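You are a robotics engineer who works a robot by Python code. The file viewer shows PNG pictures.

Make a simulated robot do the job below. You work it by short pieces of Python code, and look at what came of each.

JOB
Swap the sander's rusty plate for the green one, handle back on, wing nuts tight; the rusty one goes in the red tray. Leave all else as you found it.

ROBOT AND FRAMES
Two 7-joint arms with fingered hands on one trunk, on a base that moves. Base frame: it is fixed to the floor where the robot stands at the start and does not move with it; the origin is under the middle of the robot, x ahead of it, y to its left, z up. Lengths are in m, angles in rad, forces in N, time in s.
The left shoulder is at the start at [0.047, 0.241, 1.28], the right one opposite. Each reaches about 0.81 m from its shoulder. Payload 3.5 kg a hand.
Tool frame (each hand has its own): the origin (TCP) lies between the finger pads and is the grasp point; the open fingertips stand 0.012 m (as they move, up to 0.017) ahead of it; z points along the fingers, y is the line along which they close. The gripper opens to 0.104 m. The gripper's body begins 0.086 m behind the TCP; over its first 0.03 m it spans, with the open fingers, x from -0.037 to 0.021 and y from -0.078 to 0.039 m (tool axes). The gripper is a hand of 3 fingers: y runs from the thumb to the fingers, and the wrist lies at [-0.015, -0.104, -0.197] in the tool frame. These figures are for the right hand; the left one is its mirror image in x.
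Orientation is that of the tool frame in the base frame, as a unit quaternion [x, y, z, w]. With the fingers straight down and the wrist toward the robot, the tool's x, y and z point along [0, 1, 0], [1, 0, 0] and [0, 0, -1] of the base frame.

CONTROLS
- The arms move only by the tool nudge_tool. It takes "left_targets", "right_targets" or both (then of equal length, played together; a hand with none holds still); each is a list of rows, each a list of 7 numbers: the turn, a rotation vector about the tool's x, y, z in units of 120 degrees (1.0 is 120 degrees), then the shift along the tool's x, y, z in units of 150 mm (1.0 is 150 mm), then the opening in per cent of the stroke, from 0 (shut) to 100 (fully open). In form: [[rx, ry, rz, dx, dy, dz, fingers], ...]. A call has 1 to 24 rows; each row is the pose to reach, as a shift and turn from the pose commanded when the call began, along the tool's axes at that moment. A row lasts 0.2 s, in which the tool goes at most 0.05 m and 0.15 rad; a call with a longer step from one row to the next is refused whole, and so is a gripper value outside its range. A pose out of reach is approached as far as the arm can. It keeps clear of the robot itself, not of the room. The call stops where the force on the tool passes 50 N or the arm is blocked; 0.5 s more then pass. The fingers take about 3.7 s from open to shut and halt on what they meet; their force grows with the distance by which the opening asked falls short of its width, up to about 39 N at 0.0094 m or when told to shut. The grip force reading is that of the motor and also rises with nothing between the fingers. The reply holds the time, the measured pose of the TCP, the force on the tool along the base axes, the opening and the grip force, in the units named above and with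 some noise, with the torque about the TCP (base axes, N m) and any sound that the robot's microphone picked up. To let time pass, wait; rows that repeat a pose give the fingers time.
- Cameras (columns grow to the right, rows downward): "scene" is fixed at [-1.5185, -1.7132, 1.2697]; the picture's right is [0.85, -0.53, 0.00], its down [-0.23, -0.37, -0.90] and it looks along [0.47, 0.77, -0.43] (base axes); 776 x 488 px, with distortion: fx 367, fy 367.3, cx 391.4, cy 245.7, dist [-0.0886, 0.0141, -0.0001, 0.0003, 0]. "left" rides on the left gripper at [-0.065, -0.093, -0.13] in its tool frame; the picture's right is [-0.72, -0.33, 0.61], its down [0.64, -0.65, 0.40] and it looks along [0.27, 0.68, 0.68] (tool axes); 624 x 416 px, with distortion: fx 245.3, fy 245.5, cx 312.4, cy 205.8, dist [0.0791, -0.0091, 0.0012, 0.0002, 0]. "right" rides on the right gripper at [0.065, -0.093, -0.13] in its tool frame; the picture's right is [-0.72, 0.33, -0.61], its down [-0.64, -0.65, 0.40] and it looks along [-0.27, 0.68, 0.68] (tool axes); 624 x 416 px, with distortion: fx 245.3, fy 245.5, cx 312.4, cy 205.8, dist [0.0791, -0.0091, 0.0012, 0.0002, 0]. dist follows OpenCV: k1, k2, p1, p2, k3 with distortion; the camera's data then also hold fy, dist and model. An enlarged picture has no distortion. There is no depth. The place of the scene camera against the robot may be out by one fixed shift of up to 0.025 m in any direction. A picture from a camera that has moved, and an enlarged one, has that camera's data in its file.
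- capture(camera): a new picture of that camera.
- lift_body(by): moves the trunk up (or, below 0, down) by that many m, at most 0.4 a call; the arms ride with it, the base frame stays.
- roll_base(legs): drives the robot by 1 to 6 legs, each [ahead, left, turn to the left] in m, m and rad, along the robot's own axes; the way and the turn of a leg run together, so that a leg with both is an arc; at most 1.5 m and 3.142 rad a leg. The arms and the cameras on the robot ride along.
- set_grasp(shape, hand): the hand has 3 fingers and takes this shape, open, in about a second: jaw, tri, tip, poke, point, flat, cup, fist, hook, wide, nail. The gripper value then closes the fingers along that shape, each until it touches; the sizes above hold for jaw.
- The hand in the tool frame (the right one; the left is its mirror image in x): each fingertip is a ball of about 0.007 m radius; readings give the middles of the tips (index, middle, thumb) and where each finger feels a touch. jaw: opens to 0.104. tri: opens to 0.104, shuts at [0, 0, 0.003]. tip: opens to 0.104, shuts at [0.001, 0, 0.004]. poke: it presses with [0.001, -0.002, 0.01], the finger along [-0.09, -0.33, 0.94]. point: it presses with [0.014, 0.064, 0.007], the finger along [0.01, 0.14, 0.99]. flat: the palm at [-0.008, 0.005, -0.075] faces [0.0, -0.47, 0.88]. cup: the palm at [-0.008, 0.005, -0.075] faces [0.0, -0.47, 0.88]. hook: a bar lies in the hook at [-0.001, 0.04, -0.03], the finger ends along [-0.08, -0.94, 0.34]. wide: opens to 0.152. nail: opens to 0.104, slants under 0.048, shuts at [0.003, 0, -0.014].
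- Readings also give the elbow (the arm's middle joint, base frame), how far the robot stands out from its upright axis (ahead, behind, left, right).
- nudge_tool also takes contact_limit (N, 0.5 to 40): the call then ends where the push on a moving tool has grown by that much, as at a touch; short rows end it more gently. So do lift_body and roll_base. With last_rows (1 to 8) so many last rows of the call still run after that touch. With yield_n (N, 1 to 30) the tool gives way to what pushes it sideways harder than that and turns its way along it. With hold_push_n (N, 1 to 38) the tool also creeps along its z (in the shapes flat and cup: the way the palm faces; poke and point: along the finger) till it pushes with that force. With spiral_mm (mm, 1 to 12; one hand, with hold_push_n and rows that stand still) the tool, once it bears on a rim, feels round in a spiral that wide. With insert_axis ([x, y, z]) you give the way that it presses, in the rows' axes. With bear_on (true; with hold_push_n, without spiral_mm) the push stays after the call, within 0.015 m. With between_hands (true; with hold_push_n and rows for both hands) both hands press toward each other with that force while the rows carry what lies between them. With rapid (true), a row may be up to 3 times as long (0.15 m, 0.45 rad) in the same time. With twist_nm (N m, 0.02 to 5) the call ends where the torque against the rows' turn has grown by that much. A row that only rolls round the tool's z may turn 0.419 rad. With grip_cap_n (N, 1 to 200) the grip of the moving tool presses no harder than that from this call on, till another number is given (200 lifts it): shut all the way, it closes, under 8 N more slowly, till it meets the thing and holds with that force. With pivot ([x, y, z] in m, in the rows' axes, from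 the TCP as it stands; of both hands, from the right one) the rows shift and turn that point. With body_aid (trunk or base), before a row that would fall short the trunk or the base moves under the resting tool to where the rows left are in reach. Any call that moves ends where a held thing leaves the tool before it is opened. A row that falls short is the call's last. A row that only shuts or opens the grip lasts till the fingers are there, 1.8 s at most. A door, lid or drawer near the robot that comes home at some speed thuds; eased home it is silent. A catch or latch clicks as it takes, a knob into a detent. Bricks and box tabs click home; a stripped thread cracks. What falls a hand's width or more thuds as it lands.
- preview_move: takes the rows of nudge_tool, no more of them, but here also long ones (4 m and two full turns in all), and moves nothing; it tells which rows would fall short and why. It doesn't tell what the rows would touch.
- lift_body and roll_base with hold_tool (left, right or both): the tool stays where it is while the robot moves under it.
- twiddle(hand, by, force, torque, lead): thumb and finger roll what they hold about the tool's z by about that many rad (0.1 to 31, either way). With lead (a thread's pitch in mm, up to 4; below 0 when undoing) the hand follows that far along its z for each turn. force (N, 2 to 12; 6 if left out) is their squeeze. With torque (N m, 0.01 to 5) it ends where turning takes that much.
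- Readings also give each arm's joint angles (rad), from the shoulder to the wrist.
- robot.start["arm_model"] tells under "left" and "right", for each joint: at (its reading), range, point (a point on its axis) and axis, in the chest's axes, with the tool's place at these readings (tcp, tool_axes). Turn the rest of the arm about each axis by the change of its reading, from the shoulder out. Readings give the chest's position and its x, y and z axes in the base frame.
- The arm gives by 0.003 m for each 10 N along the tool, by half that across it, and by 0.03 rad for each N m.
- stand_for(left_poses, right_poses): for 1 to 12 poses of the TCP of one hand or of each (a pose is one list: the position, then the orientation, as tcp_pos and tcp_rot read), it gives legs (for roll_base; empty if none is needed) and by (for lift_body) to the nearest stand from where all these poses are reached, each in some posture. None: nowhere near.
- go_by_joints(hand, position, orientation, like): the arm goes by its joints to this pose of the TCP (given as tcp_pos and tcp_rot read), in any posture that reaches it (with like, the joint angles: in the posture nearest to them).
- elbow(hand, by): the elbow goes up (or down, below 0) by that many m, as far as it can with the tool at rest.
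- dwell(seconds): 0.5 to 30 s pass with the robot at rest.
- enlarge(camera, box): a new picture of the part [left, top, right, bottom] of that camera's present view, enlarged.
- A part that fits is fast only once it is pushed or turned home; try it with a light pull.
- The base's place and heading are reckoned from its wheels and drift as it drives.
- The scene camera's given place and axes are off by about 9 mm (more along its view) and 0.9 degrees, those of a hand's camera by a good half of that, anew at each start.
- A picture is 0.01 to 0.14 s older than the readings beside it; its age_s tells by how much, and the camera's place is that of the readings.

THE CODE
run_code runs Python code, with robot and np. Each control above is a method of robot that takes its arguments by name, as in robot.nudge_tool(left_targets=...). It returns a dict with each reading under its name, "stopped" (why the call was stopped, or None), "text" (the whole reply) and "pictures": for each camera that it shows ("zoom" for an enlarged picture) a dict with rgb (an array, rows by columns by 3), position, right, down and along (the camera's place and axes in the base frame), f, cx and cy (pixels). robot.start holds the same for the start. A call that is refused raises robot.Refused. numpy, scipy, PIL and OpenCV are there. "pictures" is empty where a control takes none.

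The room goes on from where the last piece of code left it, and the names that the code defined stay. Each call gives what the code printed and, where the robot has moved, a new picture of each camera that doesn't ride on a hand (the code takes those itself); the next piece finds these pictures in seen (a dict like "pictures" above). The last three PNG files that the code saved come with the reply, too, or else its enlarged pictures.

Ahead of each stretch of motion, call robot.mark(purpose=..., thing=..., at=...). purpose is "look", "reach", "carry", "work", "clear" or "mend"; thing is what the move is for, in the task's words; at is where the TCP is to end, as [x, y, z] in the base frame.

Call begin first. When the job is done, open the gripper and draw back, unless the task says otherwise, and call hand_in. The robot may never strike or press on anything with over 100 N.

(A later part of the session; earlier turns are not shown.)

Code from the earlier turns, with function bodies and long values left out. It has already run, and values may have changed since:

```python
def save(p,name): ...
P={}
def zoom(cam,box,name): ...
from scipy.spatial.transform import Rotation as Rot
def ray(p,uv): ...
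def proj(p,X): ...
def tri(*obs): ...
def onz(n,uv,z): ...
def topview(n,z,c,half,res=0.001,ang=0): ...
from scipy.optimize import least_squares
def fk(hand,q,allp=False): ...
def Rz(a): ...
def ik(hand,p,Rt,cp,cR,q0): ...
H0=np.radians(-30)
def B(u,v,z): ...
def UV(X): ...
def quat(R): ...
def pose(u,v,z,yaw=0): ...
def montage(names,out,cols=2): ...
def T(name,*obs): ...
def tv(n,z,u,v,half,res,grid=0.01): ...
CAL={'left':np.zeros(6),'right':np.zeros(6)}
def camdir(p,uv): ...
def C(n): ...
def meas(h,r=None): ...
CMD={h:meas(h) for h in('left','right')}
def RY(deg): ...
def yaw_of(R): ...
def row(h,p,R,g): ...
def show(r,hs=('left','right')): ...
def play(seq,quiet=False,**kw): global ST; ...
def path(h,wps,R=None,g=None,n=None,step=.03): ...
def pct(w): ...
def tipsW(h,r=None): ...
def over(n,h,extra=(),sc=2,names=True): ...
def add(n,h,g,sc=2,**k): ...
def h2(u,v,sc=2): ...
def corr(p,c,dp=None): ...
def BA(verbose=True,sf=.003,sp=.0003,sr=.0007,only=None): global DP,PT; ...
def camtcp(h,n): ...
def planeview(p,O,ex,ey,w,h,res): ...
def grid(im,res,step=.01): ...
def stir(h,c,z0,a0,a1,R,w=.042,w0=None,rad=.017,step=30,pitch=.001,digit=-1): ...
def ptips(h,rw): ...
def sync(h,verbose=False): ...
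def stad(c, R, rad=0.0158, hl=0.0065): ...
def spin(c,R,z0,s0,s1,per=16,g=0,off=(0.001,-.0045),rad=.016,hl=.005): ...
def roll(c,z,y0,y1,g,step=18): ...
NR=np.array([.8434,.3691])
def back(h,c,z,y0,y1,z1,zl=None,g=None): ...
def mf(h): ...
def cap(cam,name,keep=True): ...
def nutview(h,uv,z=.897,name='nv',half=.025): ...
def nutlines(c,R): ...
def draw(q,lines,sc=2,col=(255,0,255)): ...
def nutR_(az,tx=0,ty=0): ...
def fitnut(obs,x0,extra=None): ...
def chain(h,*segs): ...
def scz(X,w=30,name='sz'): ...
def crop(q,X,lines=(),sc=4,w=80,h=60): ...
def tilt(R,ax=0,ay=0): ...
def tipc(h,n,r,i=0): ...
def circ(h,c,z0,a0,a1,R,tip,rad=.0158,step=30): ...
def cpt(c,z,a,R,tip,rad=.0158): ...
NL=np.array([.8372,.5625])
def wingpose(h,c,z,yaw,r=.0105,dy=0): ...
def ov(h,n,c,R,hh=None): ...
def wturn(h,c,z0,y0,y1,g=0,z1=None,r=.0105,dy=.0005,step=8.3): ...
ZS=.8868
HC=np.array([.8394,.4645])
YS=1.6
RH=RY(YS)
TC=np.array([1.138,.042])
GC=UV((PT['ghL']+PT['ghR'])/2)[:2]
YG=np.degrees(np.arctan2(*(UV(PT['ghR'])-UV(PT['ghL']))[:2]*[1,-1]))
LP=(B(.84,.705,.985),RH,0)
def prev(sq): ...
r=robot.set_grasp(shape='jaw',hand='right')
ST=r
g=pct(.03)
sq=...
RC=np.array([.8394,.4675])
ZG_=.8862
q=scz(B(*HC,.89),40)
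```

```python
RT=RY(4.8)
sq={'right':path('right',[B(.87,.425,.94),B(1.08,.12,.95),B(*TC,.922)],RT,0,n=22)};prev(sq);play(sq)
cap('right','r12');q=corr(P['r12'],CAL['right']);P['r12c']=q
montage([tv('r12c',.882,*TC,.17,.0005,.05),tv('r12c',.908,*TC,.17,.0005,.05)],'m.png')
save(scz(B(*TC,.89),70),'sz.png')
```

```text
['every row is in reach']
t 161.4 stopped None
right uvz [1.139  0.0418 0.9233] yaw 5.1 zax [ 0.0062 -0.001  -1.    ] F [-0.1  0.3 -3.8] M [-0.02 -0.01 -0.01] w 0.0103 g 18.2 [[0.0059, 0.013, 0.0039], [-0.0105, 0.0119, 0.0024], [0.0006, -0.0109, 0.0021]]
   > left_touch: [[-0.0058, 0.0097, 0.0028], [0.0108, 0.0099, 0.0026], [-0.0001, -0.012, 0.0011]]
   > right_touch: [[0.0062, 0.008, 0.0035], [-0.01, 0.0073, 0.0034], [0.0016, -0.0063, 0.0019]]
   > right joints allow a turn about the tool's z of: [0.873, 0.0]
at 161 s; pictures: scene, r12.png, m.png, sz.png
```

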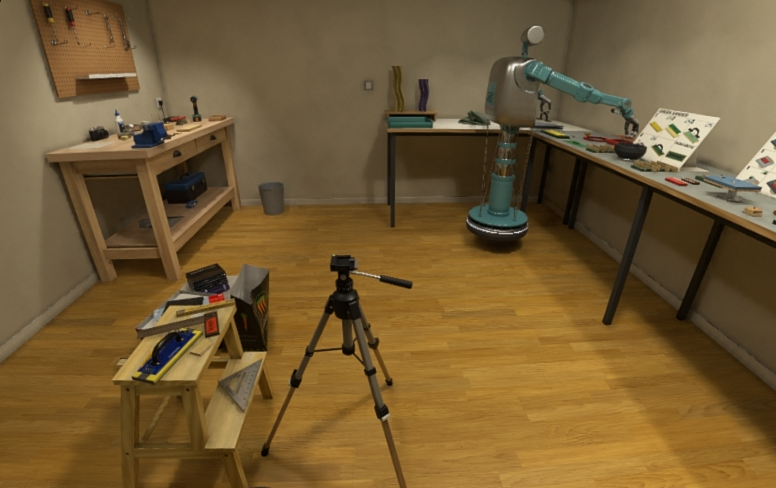

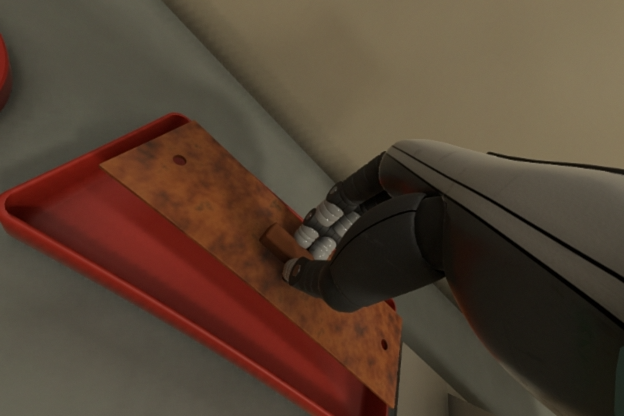

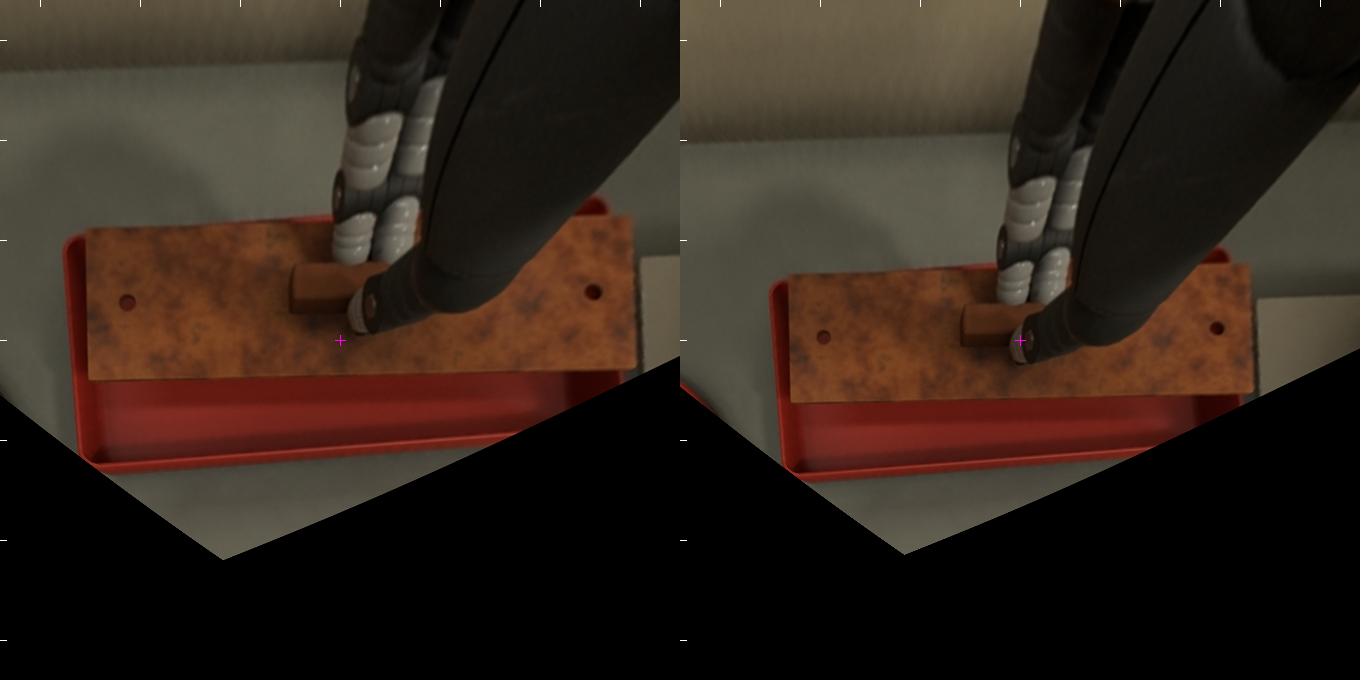

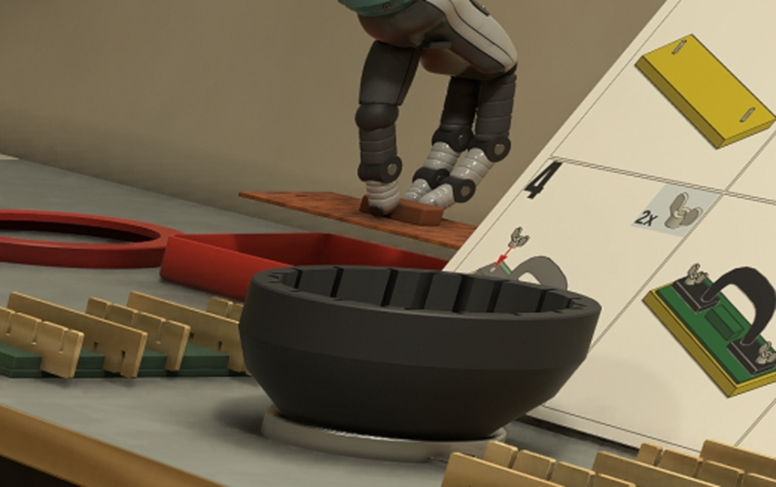

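```python
r=robot.lift_body(by=-0.035,hold_tool='left');ST=r;show(r)
CMD['right']=sync('right',True);RT=RY(6)
sq={'right':[(B(*TC,zz),RT,0) for zz in (.883,.879,.876,.874,.872,.870,.8685,.867,.8655,.864,.8625)]};prev(sq)
play(sq,contact_limit=4.5)
cap('right','r12');P['r12c']=corr(P['r12'],CAL['right'])
montage([tv('r12c',.882,*TC,.17,.0005,.05),tv('r12c',.855,*TC,.17,.0005,.05)],'m.png')
```

```text
t 162.8 stopped None
left uvz [0.8406 0.705  0.985 ] yaw 1.8 zax [ 0.0045 -0.0002 -1.    ] F [ 0.   0.9 -0.5] M [-0.01 -0.03 -0.02] w 0.0162 g 15.8 [[-0.0056, 0.0135, 0.0039], [0.012, 0.0142, 0.003], [-0.0016, -0.0172, 0.0039]]
right uvz [1.1383 0.0398 0.8885] yaw 4.9 zax [-0.0009 -0.0018 -1.    ] F [-1.1 -0.4 -2.8] M [-0.01 -0.02 -0.02] w 0.0088 g 18.1 [[0.0059, 0.013, 0.0039], [-0.0105, 0.0119, 0.0024], [0.0004, -0.0107, 0.0024]]
   > left_touch: [[-0.0067, 0.0094, 0.0034], [0.0125, 0.0088, 0.0033], [-0.001, -0.0121, 0.0024]]
   > right_touch: [[0.0064, 0.0078, 0.0045], [-0.0105, 0.0064, 0.0033], [0.0005, -0.0059, 0.0027]]
sync right [1.0001 0.9999 0.9997] [1.1387 0.0408 0.889 ] [1.1383 0.0398 0.8885] [1.138 0.042 0.922] 4.933729242078242 [ 0.0019 -0.0032 -1.    ]
['every row is in reach']
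t 165.1 stopped stopped in row 9 (right hand): the force on the tool changed by as much as was asked; the commanded pose now lies on the row's line, as far along as the tool got
right uvz [1.1389 0.0407 0.8699] yaw 5.9 zax [-0.0009 -0.0018 -1.    ] F [ 0.2  0.5 -1.3] M [-0.    0.04  0.  ] w 0.0088 g 18.2 [[0.0059, 0.013, 0.0039], [-0.0099, 0.0119, 0.0046], [-0.0001, -0.0109, 0.0033]]
   > left_touch: [[-0.0057, 0.0087, 0.0025], [0.0103, 0.01, 0.0034], [-0.0001, -0.011, 0.0016]]
   > right_touch: [[0.0064, 0.008, 0.0039], [-0.0099, 0.0072, 0.0039], [0.0002, -0.0063, 0.0032]]
   > right joints allow a turn about the tool's z of: [1.047, -0.175]
   > stopped in row 9 (right hand): the force on the tool changed by as much as was asked; the commanded pose now lies on the row's line, as far along as the tool got
at 165 s; pictures: scene, r12.png, m.png
```

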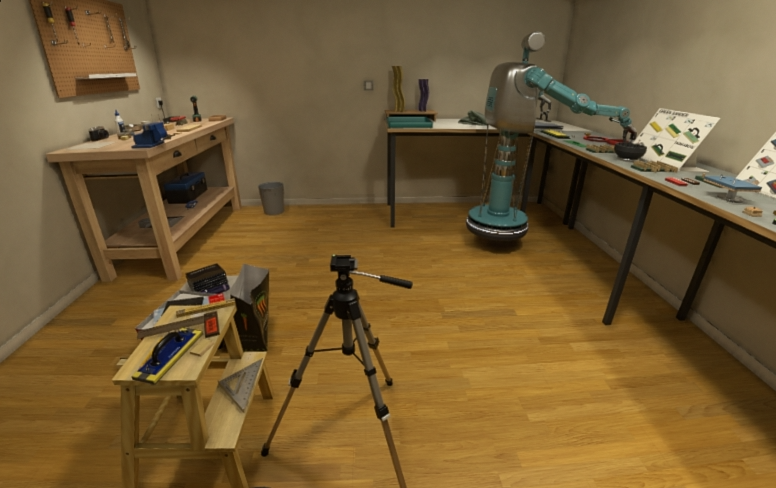

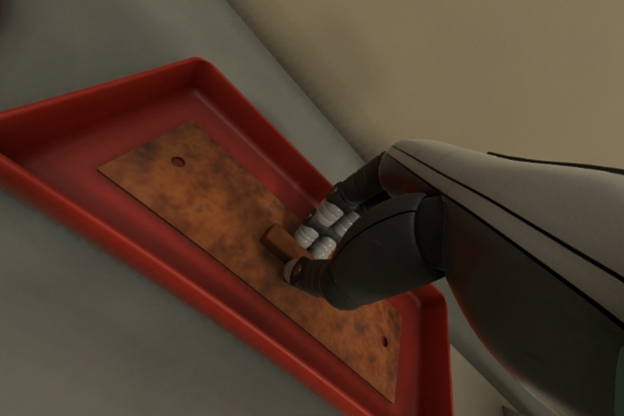

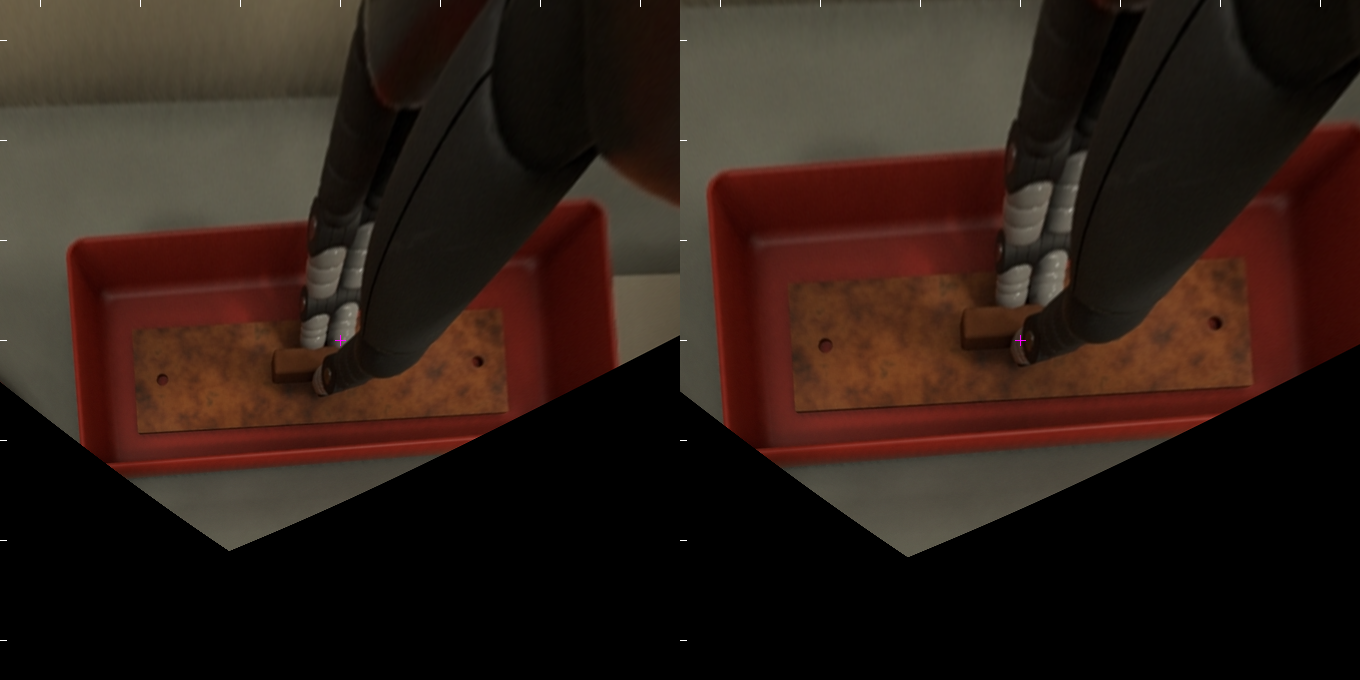

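```python
g=pct(.026);p0,R0=CMD['right']
robot.mark(purpose='clear',thing='rusty plate',at=(p0+[0,0,.04]).tolist())
play({'right':[(p0,R0,g),(p0+[0,0,.002],R0,g),(p0+[0,0,.005],R0,g)]},quiet=True)
r=robot.lift_body(by=0.035,hold_tool='left');ST=r
CMD['right']=sync('right',True);RG=RY(YG)
GP=GC+np.array([-.0006,.001])
robot.mark(purpose='reach',thing='green plate',at=B(*GP,.8665).tolist())
sq={'right':path('right',[B(1.10,.052,.925),B(.90,.108,.925),B(*GP,.890)],RG,pct(.03),n=16)};prev(sq);play(sq)
cap('right','r13');P['r13c']=corr(P['r13'],CAL['right'])
gl,gr=UV(PT['ghL'])[:2],UV(PT['ghR'])[:2]
montage([nutview('right',GC,.8645,'r7',.04),nutview('right',gl,.8525,'r8'),nutview('right',gr,.8525,'r9')],'m.png',1);print(UV(camtcp('right','r7')[0]),GC)
```

```text
sync right [1.0002 1.     0.9998] [1.1379 0.0421 0.91  ] [1.1385 0.0424 0.9097] [1.1389 0.0407 0.8749] 5.994686056113256 [ 0.  0. -1.]
['every row is in reach']
t 172.1 stopped None
right uvz [0.8331 0.1238 0.8898] yaw 4.9 zax [ 0.0026 -0.0036 -1.    ] F [-0.4 -0.6  0.1] M [ 0.01 -0.   -0.02] w 0.0291 g 0.2 [[0.006, 0.0217, 0.0036], [-0.011, 0.0222, 0.0034], [0.0, -0.0221, 0.0024]]
   > left_touch: [[-0.006, 0.0092, 0.0027], [0.0112, 0.008, 0.0024], [-0.0007, -0.0122, 0.0021]]
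   > right joints allow a turn about the tool's z of: [1.222, -4.014]
[0.8339 0.1253 0.889 ] [0.8338 0.1225]
at 172 s; pictures: scene, r13.png, m.png
```

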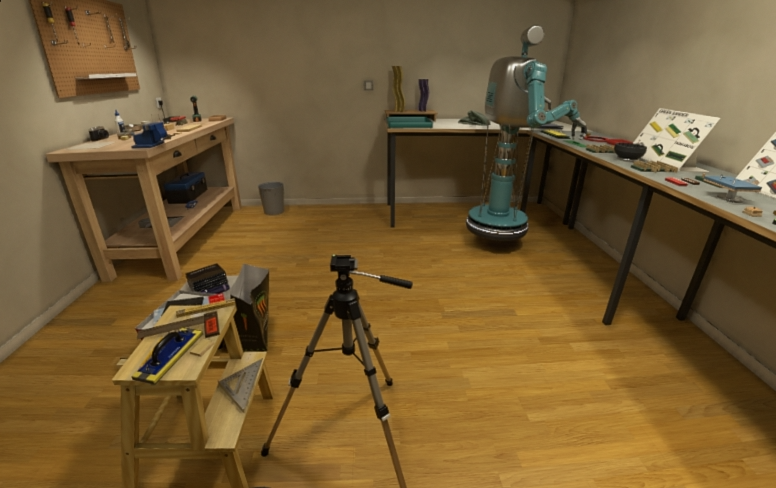

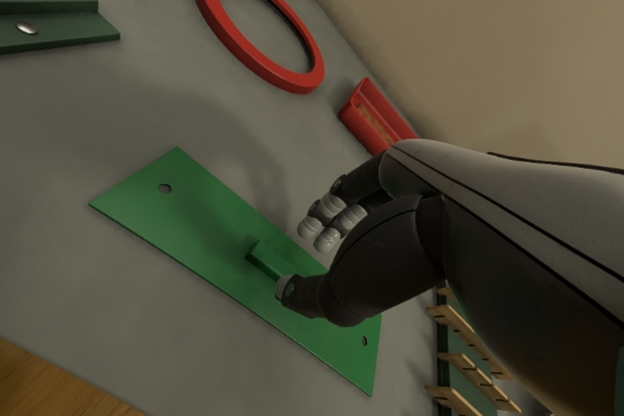

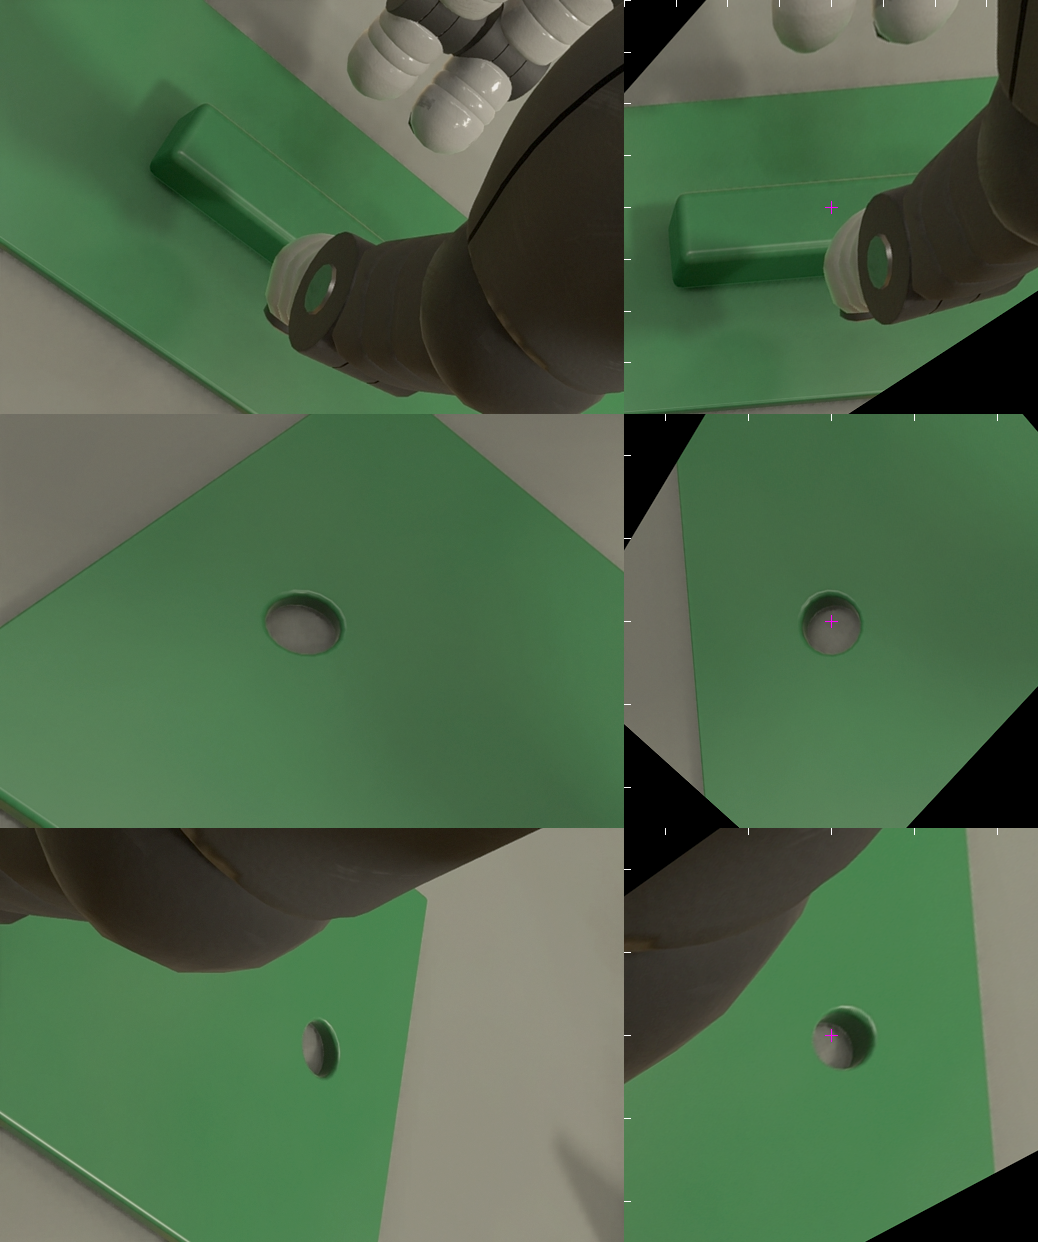

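```python
GP=np.array([.8329,.1202]);RG=RY(YG+.8)
play({'right':path('right',[B(*GP,.8657)],RG,pct(.022),n=5)+[(B(*GP,.8657),RG,0)]*4},grip_cap_n=20)
cap('right','g0',False);SG0=ST;P['gL0']=robot.enlarge(camera='right',box=[80,90,230,190])['pictures']['zoom'];P['gR0']=robot.enlarge(camera='right',box=[290,300,464,416])['pictures']['zoom']
ok=ST['right_grasp_force']>12 and .007<ST['right_gripper_width']<.014
if ok:
    robot.mark(purpose='carry',thing='green plate',at=B(.8394,.465,.886).tolist())
    sq={'right':path('right',[B(.833,.125,.885),B(.835,.17,.918),B(.838,.40,.922),B(.8394,.465,.911)],RY(YS+1),0,n=24)};prev(sq);play(sq)
zoom('right',[80,90,230,190],'gL1');zoom('right',[290,300,464,416],'gR1')
montage(['gL0','gR0','gL1','gR1'],'m.png');cap('right','r14');save(scz(B(*HC,.89),40),'sz.png')
```

```text
t 175.2 stopped None
right uvz [0.8341 0.1197 0.8648] yaw 5.3 zax [ 0.0053 -0.0028 -1.    ] F [ 0.1 -1.6  2.3] M [ 0.04 -0.03 -0.08] w 0.0052 g 20.1 [[0.0079, 0.0108, 0.0053], [-0.0112, 0.01, 0.0039], [0.0009, -0.0133, 0.0033]]
   > left_mean force: [-0.18, 0.07, -0.4]
   > left_touch: [[-0.0062, 0.0086, 0.0027], [0.0105, 0.0088, 0.0032], [-0.0015, -0.0123, 0.0012]]
   > right_mean force: [-0.5, -1.12, 3.47]
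   > right_touch: [[0.008, 0.0069, 0.0056], [-0.0109, 0.0066, 0.0038], [0.0014, -0.0089, 0.0028]]
   > right joints allow a turn about the tool's z of: [1.047, -4.014]
gL1 4.22 times; it has an f, cx and cy of its own (414, 624, 3)
gR1 3.71 times; it has an f, cx and cy of its own (414, 624, 3)
at 175 s; pictures: scene, m.png, r14.png, sz.png
```

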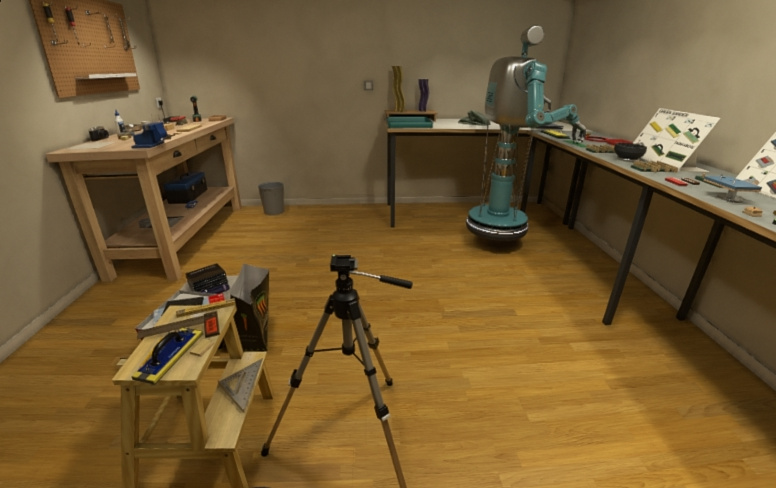

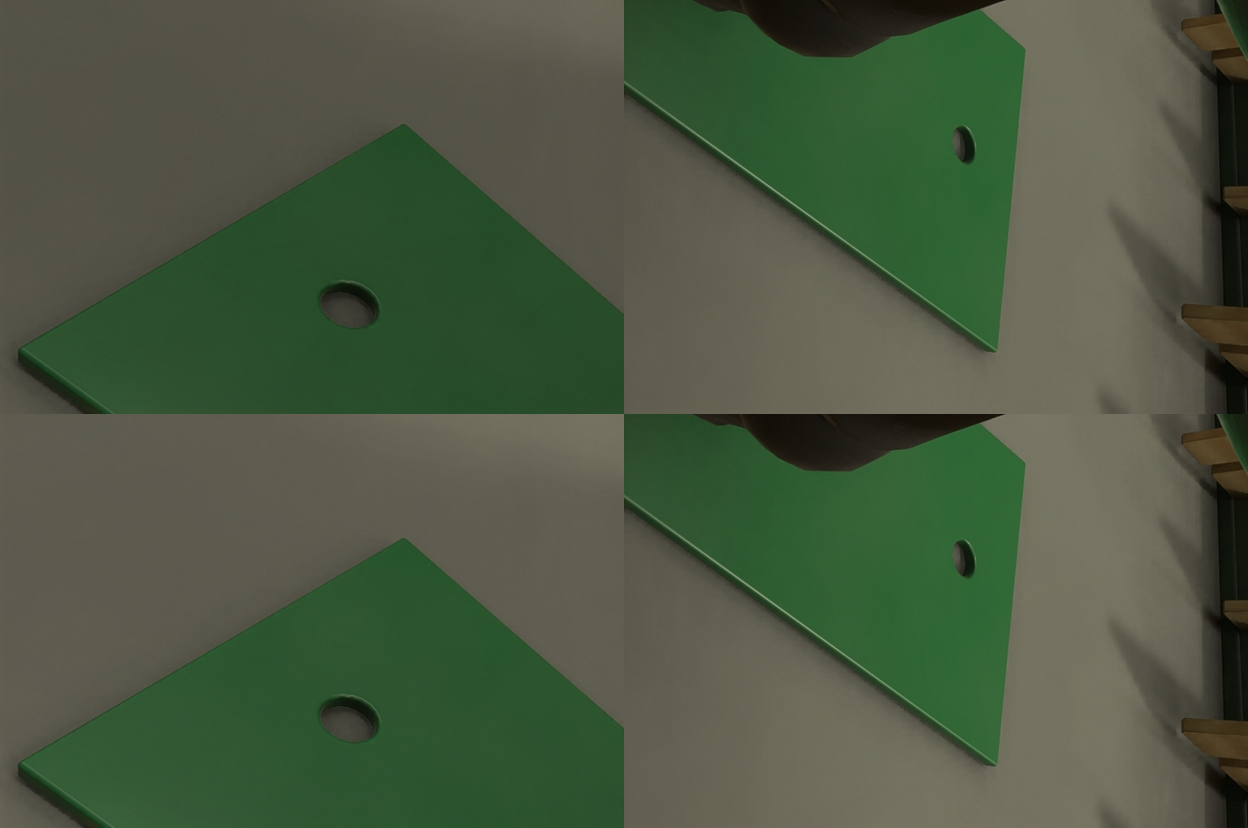

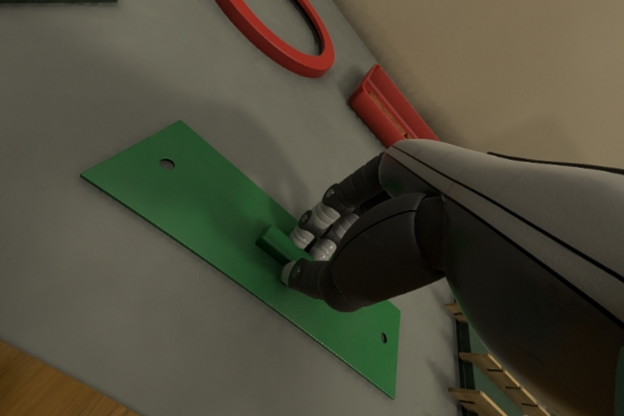

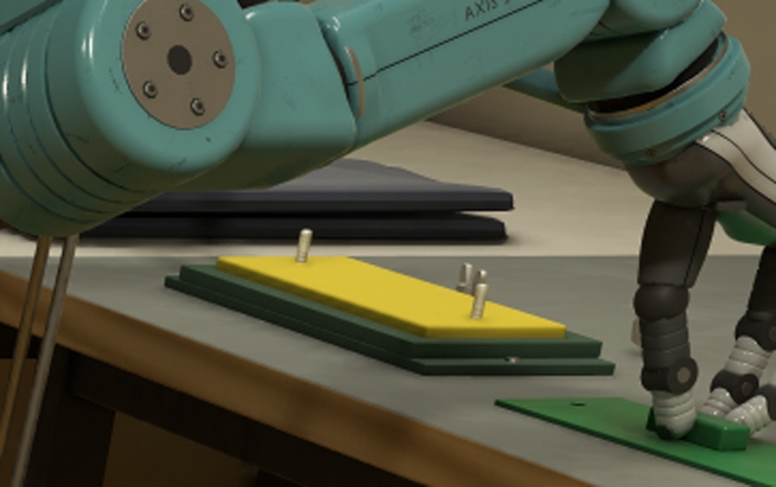

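```python
robot.mark(purpose='carry',thing='green plate',at=B(.8394,.465,.886).tolist())
sq={'right':path('right',[B(.833,.122,.883),B(.835,.17,.916),B(.838,.40,.922),B(.8394,.465,.913)],RY(YS+1),0,n=24)};prev(sq);play(sq)
zoom('right',[70,100,220,200],'gL1');zoom('right',[290,300,464,416],'gR1')
cap('right','r14',False);montage([draw(P['gL1'],[]),draw(P['gR1'],[])],'m.png',1);save(scz(B(*HC,.89),40),'sz.png')
montage([nutview('left',NL,.90,'l7',.04)],'m2.png',1)
```

```text
['every row is in reach']
t 180.5 stopped None
right uvz [0.8414 0.4647 0.913 ] yaw 2.5 zax [ 0.0008 -0.0027 -1.    ] F [ 0.6  0.1 -3.5] M [ 0.05 -0.02 -0.02] w 0.005 g 20.2 [[0.0041, 0.0106, 0.0044], [-0.0107, 0.0109, 0.0038], [-0.0018, -0.0131, 0.0034]]
   > left_touch: [[-0.0054, 0.0092, 0.0034], [0.0097, 0.0089, 0.0027], [-0.0006, -0.0114, 0.0024]]
   > right_touch: [[0.0033, 0.0062, 0.0054], [-0.0113, 0.006, 0.0035], [-0.0017, -0.0077, 0.0035]]
   > right joints allow a turn about the tool's z of: [0.175, -2.793]
gL1 4.23 times; it has an f, cx and cy of its own (414, 624, 3)
gR1 3.71 times; it has an f, cx and cy of its own (414, 624, 3)
at 181 s; pictures: scene, m.png, sz.png, m2.png
```

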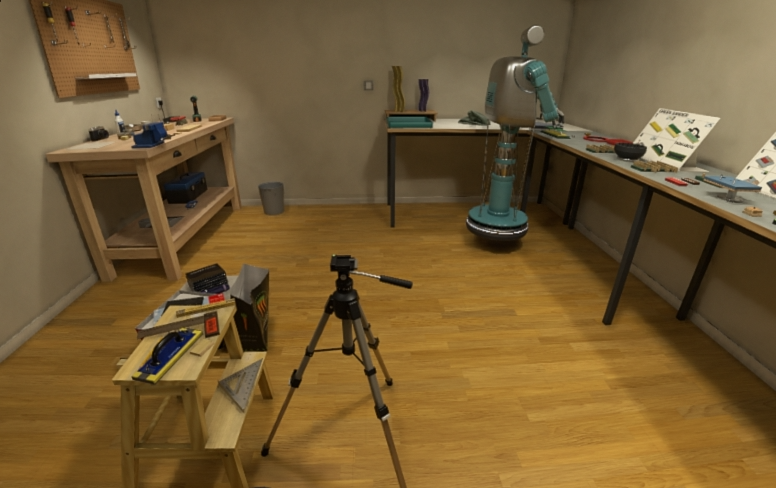

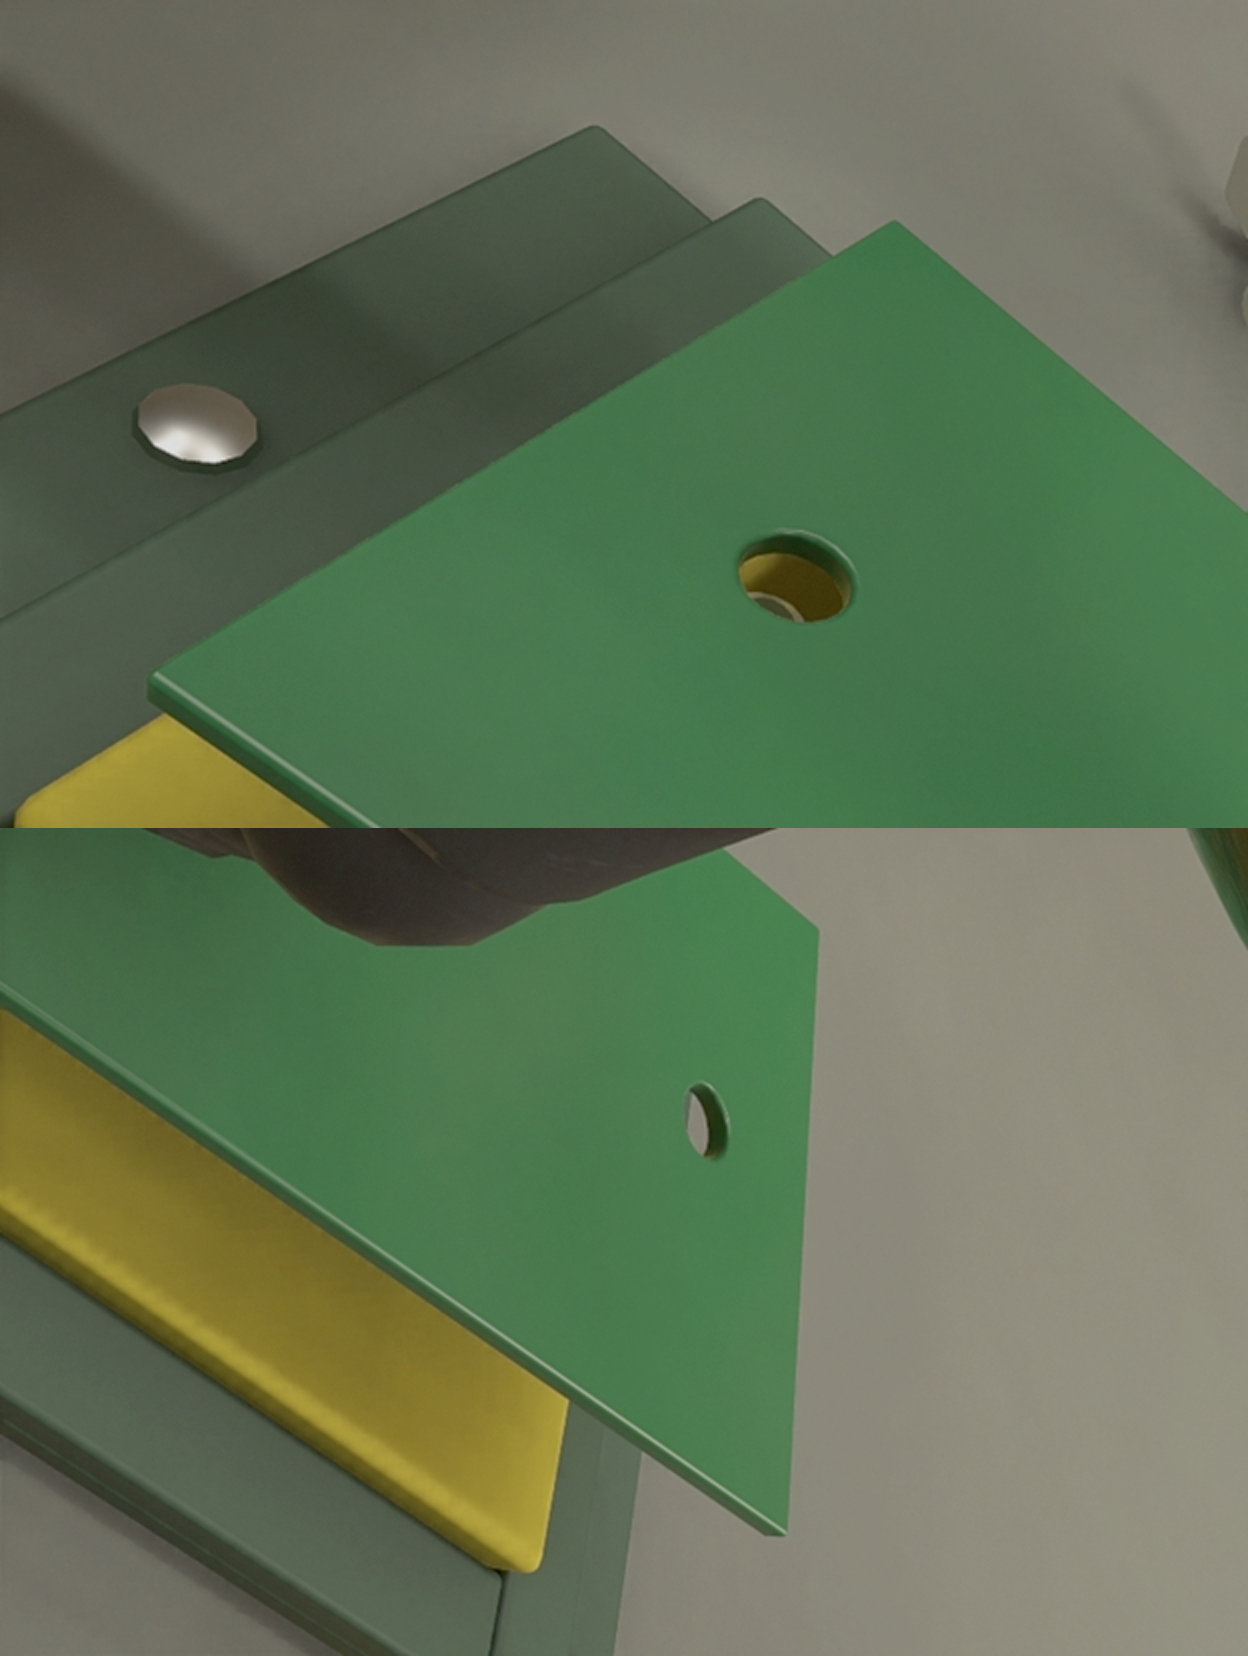

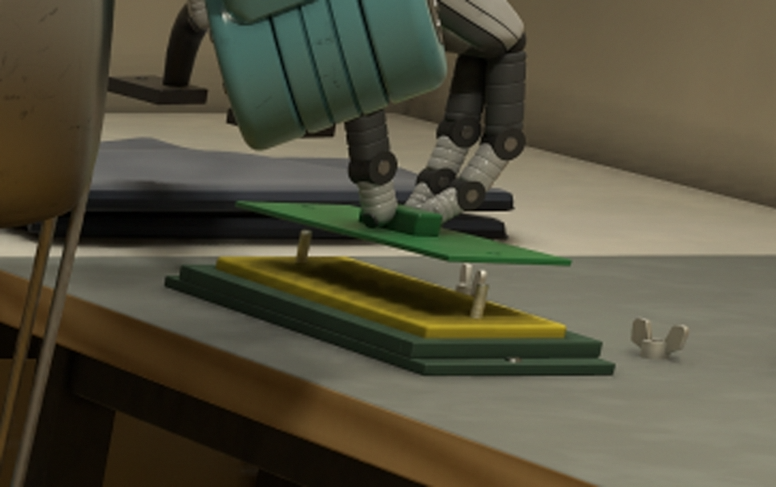

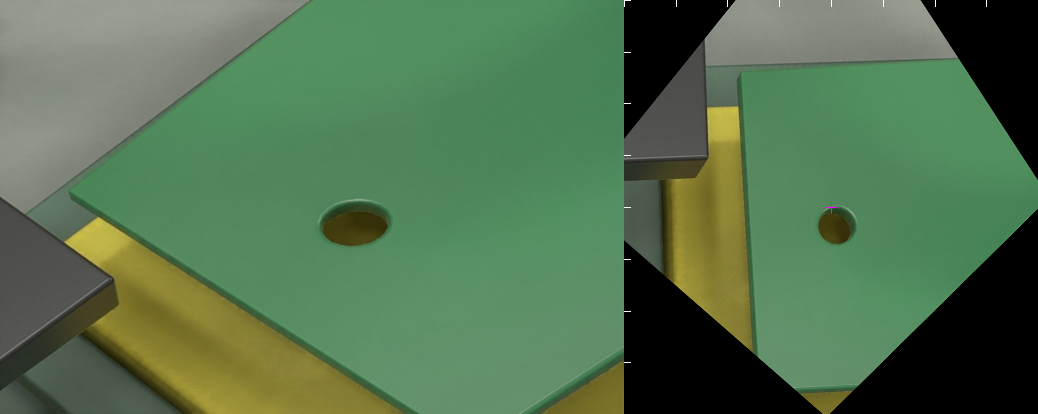

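```python
cr=lambda n,h='right':corr(P[n],CAL[h])
G0={k:onz(cr(n),uv,.8525) for k,n,uv in [('FL','gL0',(404,124)),('NL','gL0',(21,348)),('hL','gL0',(349,304)),('FR','gR0',(401,48)),('NR','gR0',(373,350)),('hR','gR0',(340,144.5))]}
o=(G0['hL']+G0['hR'])/2;ey=G0['hL']-G0['hR'];print('hole distance',np.linalg.norm(ey));sc_=.1934/np.linalg.norm(ey);ey/=np.linalg.norm(ey);ex=np.cross(ey,[0,0,1])
GM={k:np.array([(X-o)@ex,(X-o)@ey,0])*sc_ for k,X in G0.items()};print(GM)
def pnp(M,obs,c0):
    def f(x):
        R=Rz(H0)@Rot.from_rotvec(x[3:]).as_matrix();out=[]
        for k,q,uv in obs:
            o,d=ray(q,uv);v=x[:3]+R@M[k]-o;out.append((v-d*(v@d))/.0002)
        return np.concatenate(out)
    s=least_squares(f,np.r_[c0,0,0,0],x_scale=.001);R=Rz(H0)@Rot.from_rotvec(s.x[3:]).as_matrix()
    print('pnp c',UV(s.x[:3]),'rot deg',np.degrees(s.x[3:]).round(2),'res mm',(np.linalg.norm(s.fun.reshape(-1,3),axis=1)*.2).round(2),'holes',UV(s.x[:3]+R@M['hL']),UV(s.x[:3]+R@M['hR']))
    return s.x[:3],R
cG,RGm=pnp(GM,[('FL',cr('gL1'),h2(896,220)),('NL',cr('gL1'),h2(154,673)),('hL',cr('gL1'),h2(798,576)),('FR',cr('gR1'),h2(820,103)),('NR',cr('gR1'),h2(787,704)),('hR',cr('gR1'),h2(707,293))],B(.84,.465,.9))
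print('cam tcp',UV(camtcp('right','gL1')[0]))
print('rivL',UV(onz(cr('gL1'),h2(198,423),PT['rivL'][2])),UV(PT['rivL']),'fixFL',UV(onz(cr('gL1'),h2(597,125),PT['fixFL'][2])),UV(PT['fixFL']))
print('stud now',UV(onz(cr('gL1'),h2(768,625),ZS)))
print('studs at seat view',UV(onz(cr('pL0'),(313,217),ZS)),UV(onz(cr('pR0'),(316,219),ZS)),UV(camtcp('right','pL0')[0]))
print('r11',UV(onz(cr('r11'),(88,145.5),PT['rivL'][2])),UV(onz(cr('r11'),(140.5,109),PT['fixFL'][2])),UV(onz(cr('r11'),(166.5,171),ZS)),UV(onz(cr('r11'),(375,336),ZS)))
print('hole by both',T('hL',(cr('gL1'),h2(798,576)),(P['l7c'],(355,222))))
```

```text
hole distance 0.19646533312639686
{'FL': array([0.0313, 0.1132, 0.    ]), 'NL': array([-0.0314,  0.1133,  0.    ]), 'hL': array([-0.    ,  0.0967,  0.    ]), 'FR': array([ 0.0317, -0.1131,  0.    ]), 'NR': array([-0.0313, -0.1134,  0.    ]), 'hR': array([-0.    , -0.0967,  0.    ])}
pnp c [0.8397 0.4638 0.9   ] rot deg [-0.77  1.95  2.75] res mm [0.06 0.02 0.01 0.3  0.13 0.18] holes [0.8351 0.5604 0.8988] [0.8444 0.3673 0.9012]
cam tcp [0.8416 0.4653 0.9115]
rivL [0.836  0.6061 0.8573] [0.8353 0.6066 0.8573] fixFL [0.8837 0.6152 0.8557] [0.8832 0.6159 0.8557]
stud now [0.8375 0.562  0.8868]
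studs at seat view [0.8369 0.5614 0.8868] [0.8422 0.3693 0.8868] [0.84   0.4658 0.8839]
r11 [0.836  0.6065 0.8573] [0.8835 0.6155 0.8557] [0.8378 0.5625 0.8868] [0.8422 0.371  0.8868]
hL [0.8347 0.5605 0.8986] [0.0004, 0.0004]
hole by both [1.0032 0.0681 0.8986]
at 181 s; pictures: none, as the robot has not moved
```

```python
def retarget(h,c,R,c1,R1,n):
    D=R1@R.T;pt=camtcp(h,n)[0];p0,R0=CMD[h]
    return p0+(c1+D@(pt-c)-pt),D@R0
def RB(ru,rv,yaw): return Rz(H0)@Rot.from_rotvec(np.radians([ru,rv,yaw])).as_matrix()
p1,R1=retarget('right',cG,RGm,B(.8402,.4654,.8915),RB(-.4,0,1.55),'gL1');print(UV(p1),UV(CMD['right'][0]))
play({'right':path('right',[p1],R1,0,n=4)})
def look_plate():
    zoom('right',[70,100,220,200],'gL1');zoom('right',[290,300,464,416],'gR1')
    montage([draw(P['gL1'],[]),draw(P['gR1'],[])],'m.png',1);save(scz(B(*HC,.885),36),'sz.png')
    montage([nutview('left',NL,ZS,'l7',.015),nutview('right',NL,ZS,'r7',.015),nutview('right',NR,ZS,'r8',.015)],'m2.png',1)
look_plate()
```

```text
[0.8395 0.4664 0.9046] [0.8394 0.465  0.913 ]
t 181.6 stopped None
right uvz [0.8407 0.4661 0.9033] yaw 1.4 zax [ 0.0342  0.0037 -0.9994] F [-0.2  0.9 -3.7] M [-0.   -0.01  0.02] w 0.005 g 19.5 [[0.0041, 0.0106, 0.0044], [-0.0107, 0.0109, 0.0038], [-0.0011, -0.014, 0.0029]]
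   > left_touch: [[-0.005, 0.0089, 0.0033], [0.0114, 0.0098, 0.003], [0.0013, -0.0124, 0.002]]
   > right_touch: [[0.0036, 0.0059, 0.0048], [-0.0107, 0.0058, 0.0037], [-0.0017, -0.0075, 0.0036]]
   > right joints allow a turn about the tool's z of: [0.349, -2.967]
gL1 4.23 times; it has an f, cx and cy of its own (414, 624, 3)
gR1 3.71 times; it has an f, cx and cy of its own (414, 624, 3)
at 182 s; pictures: scene, m.png, sz.png, m2.png
```

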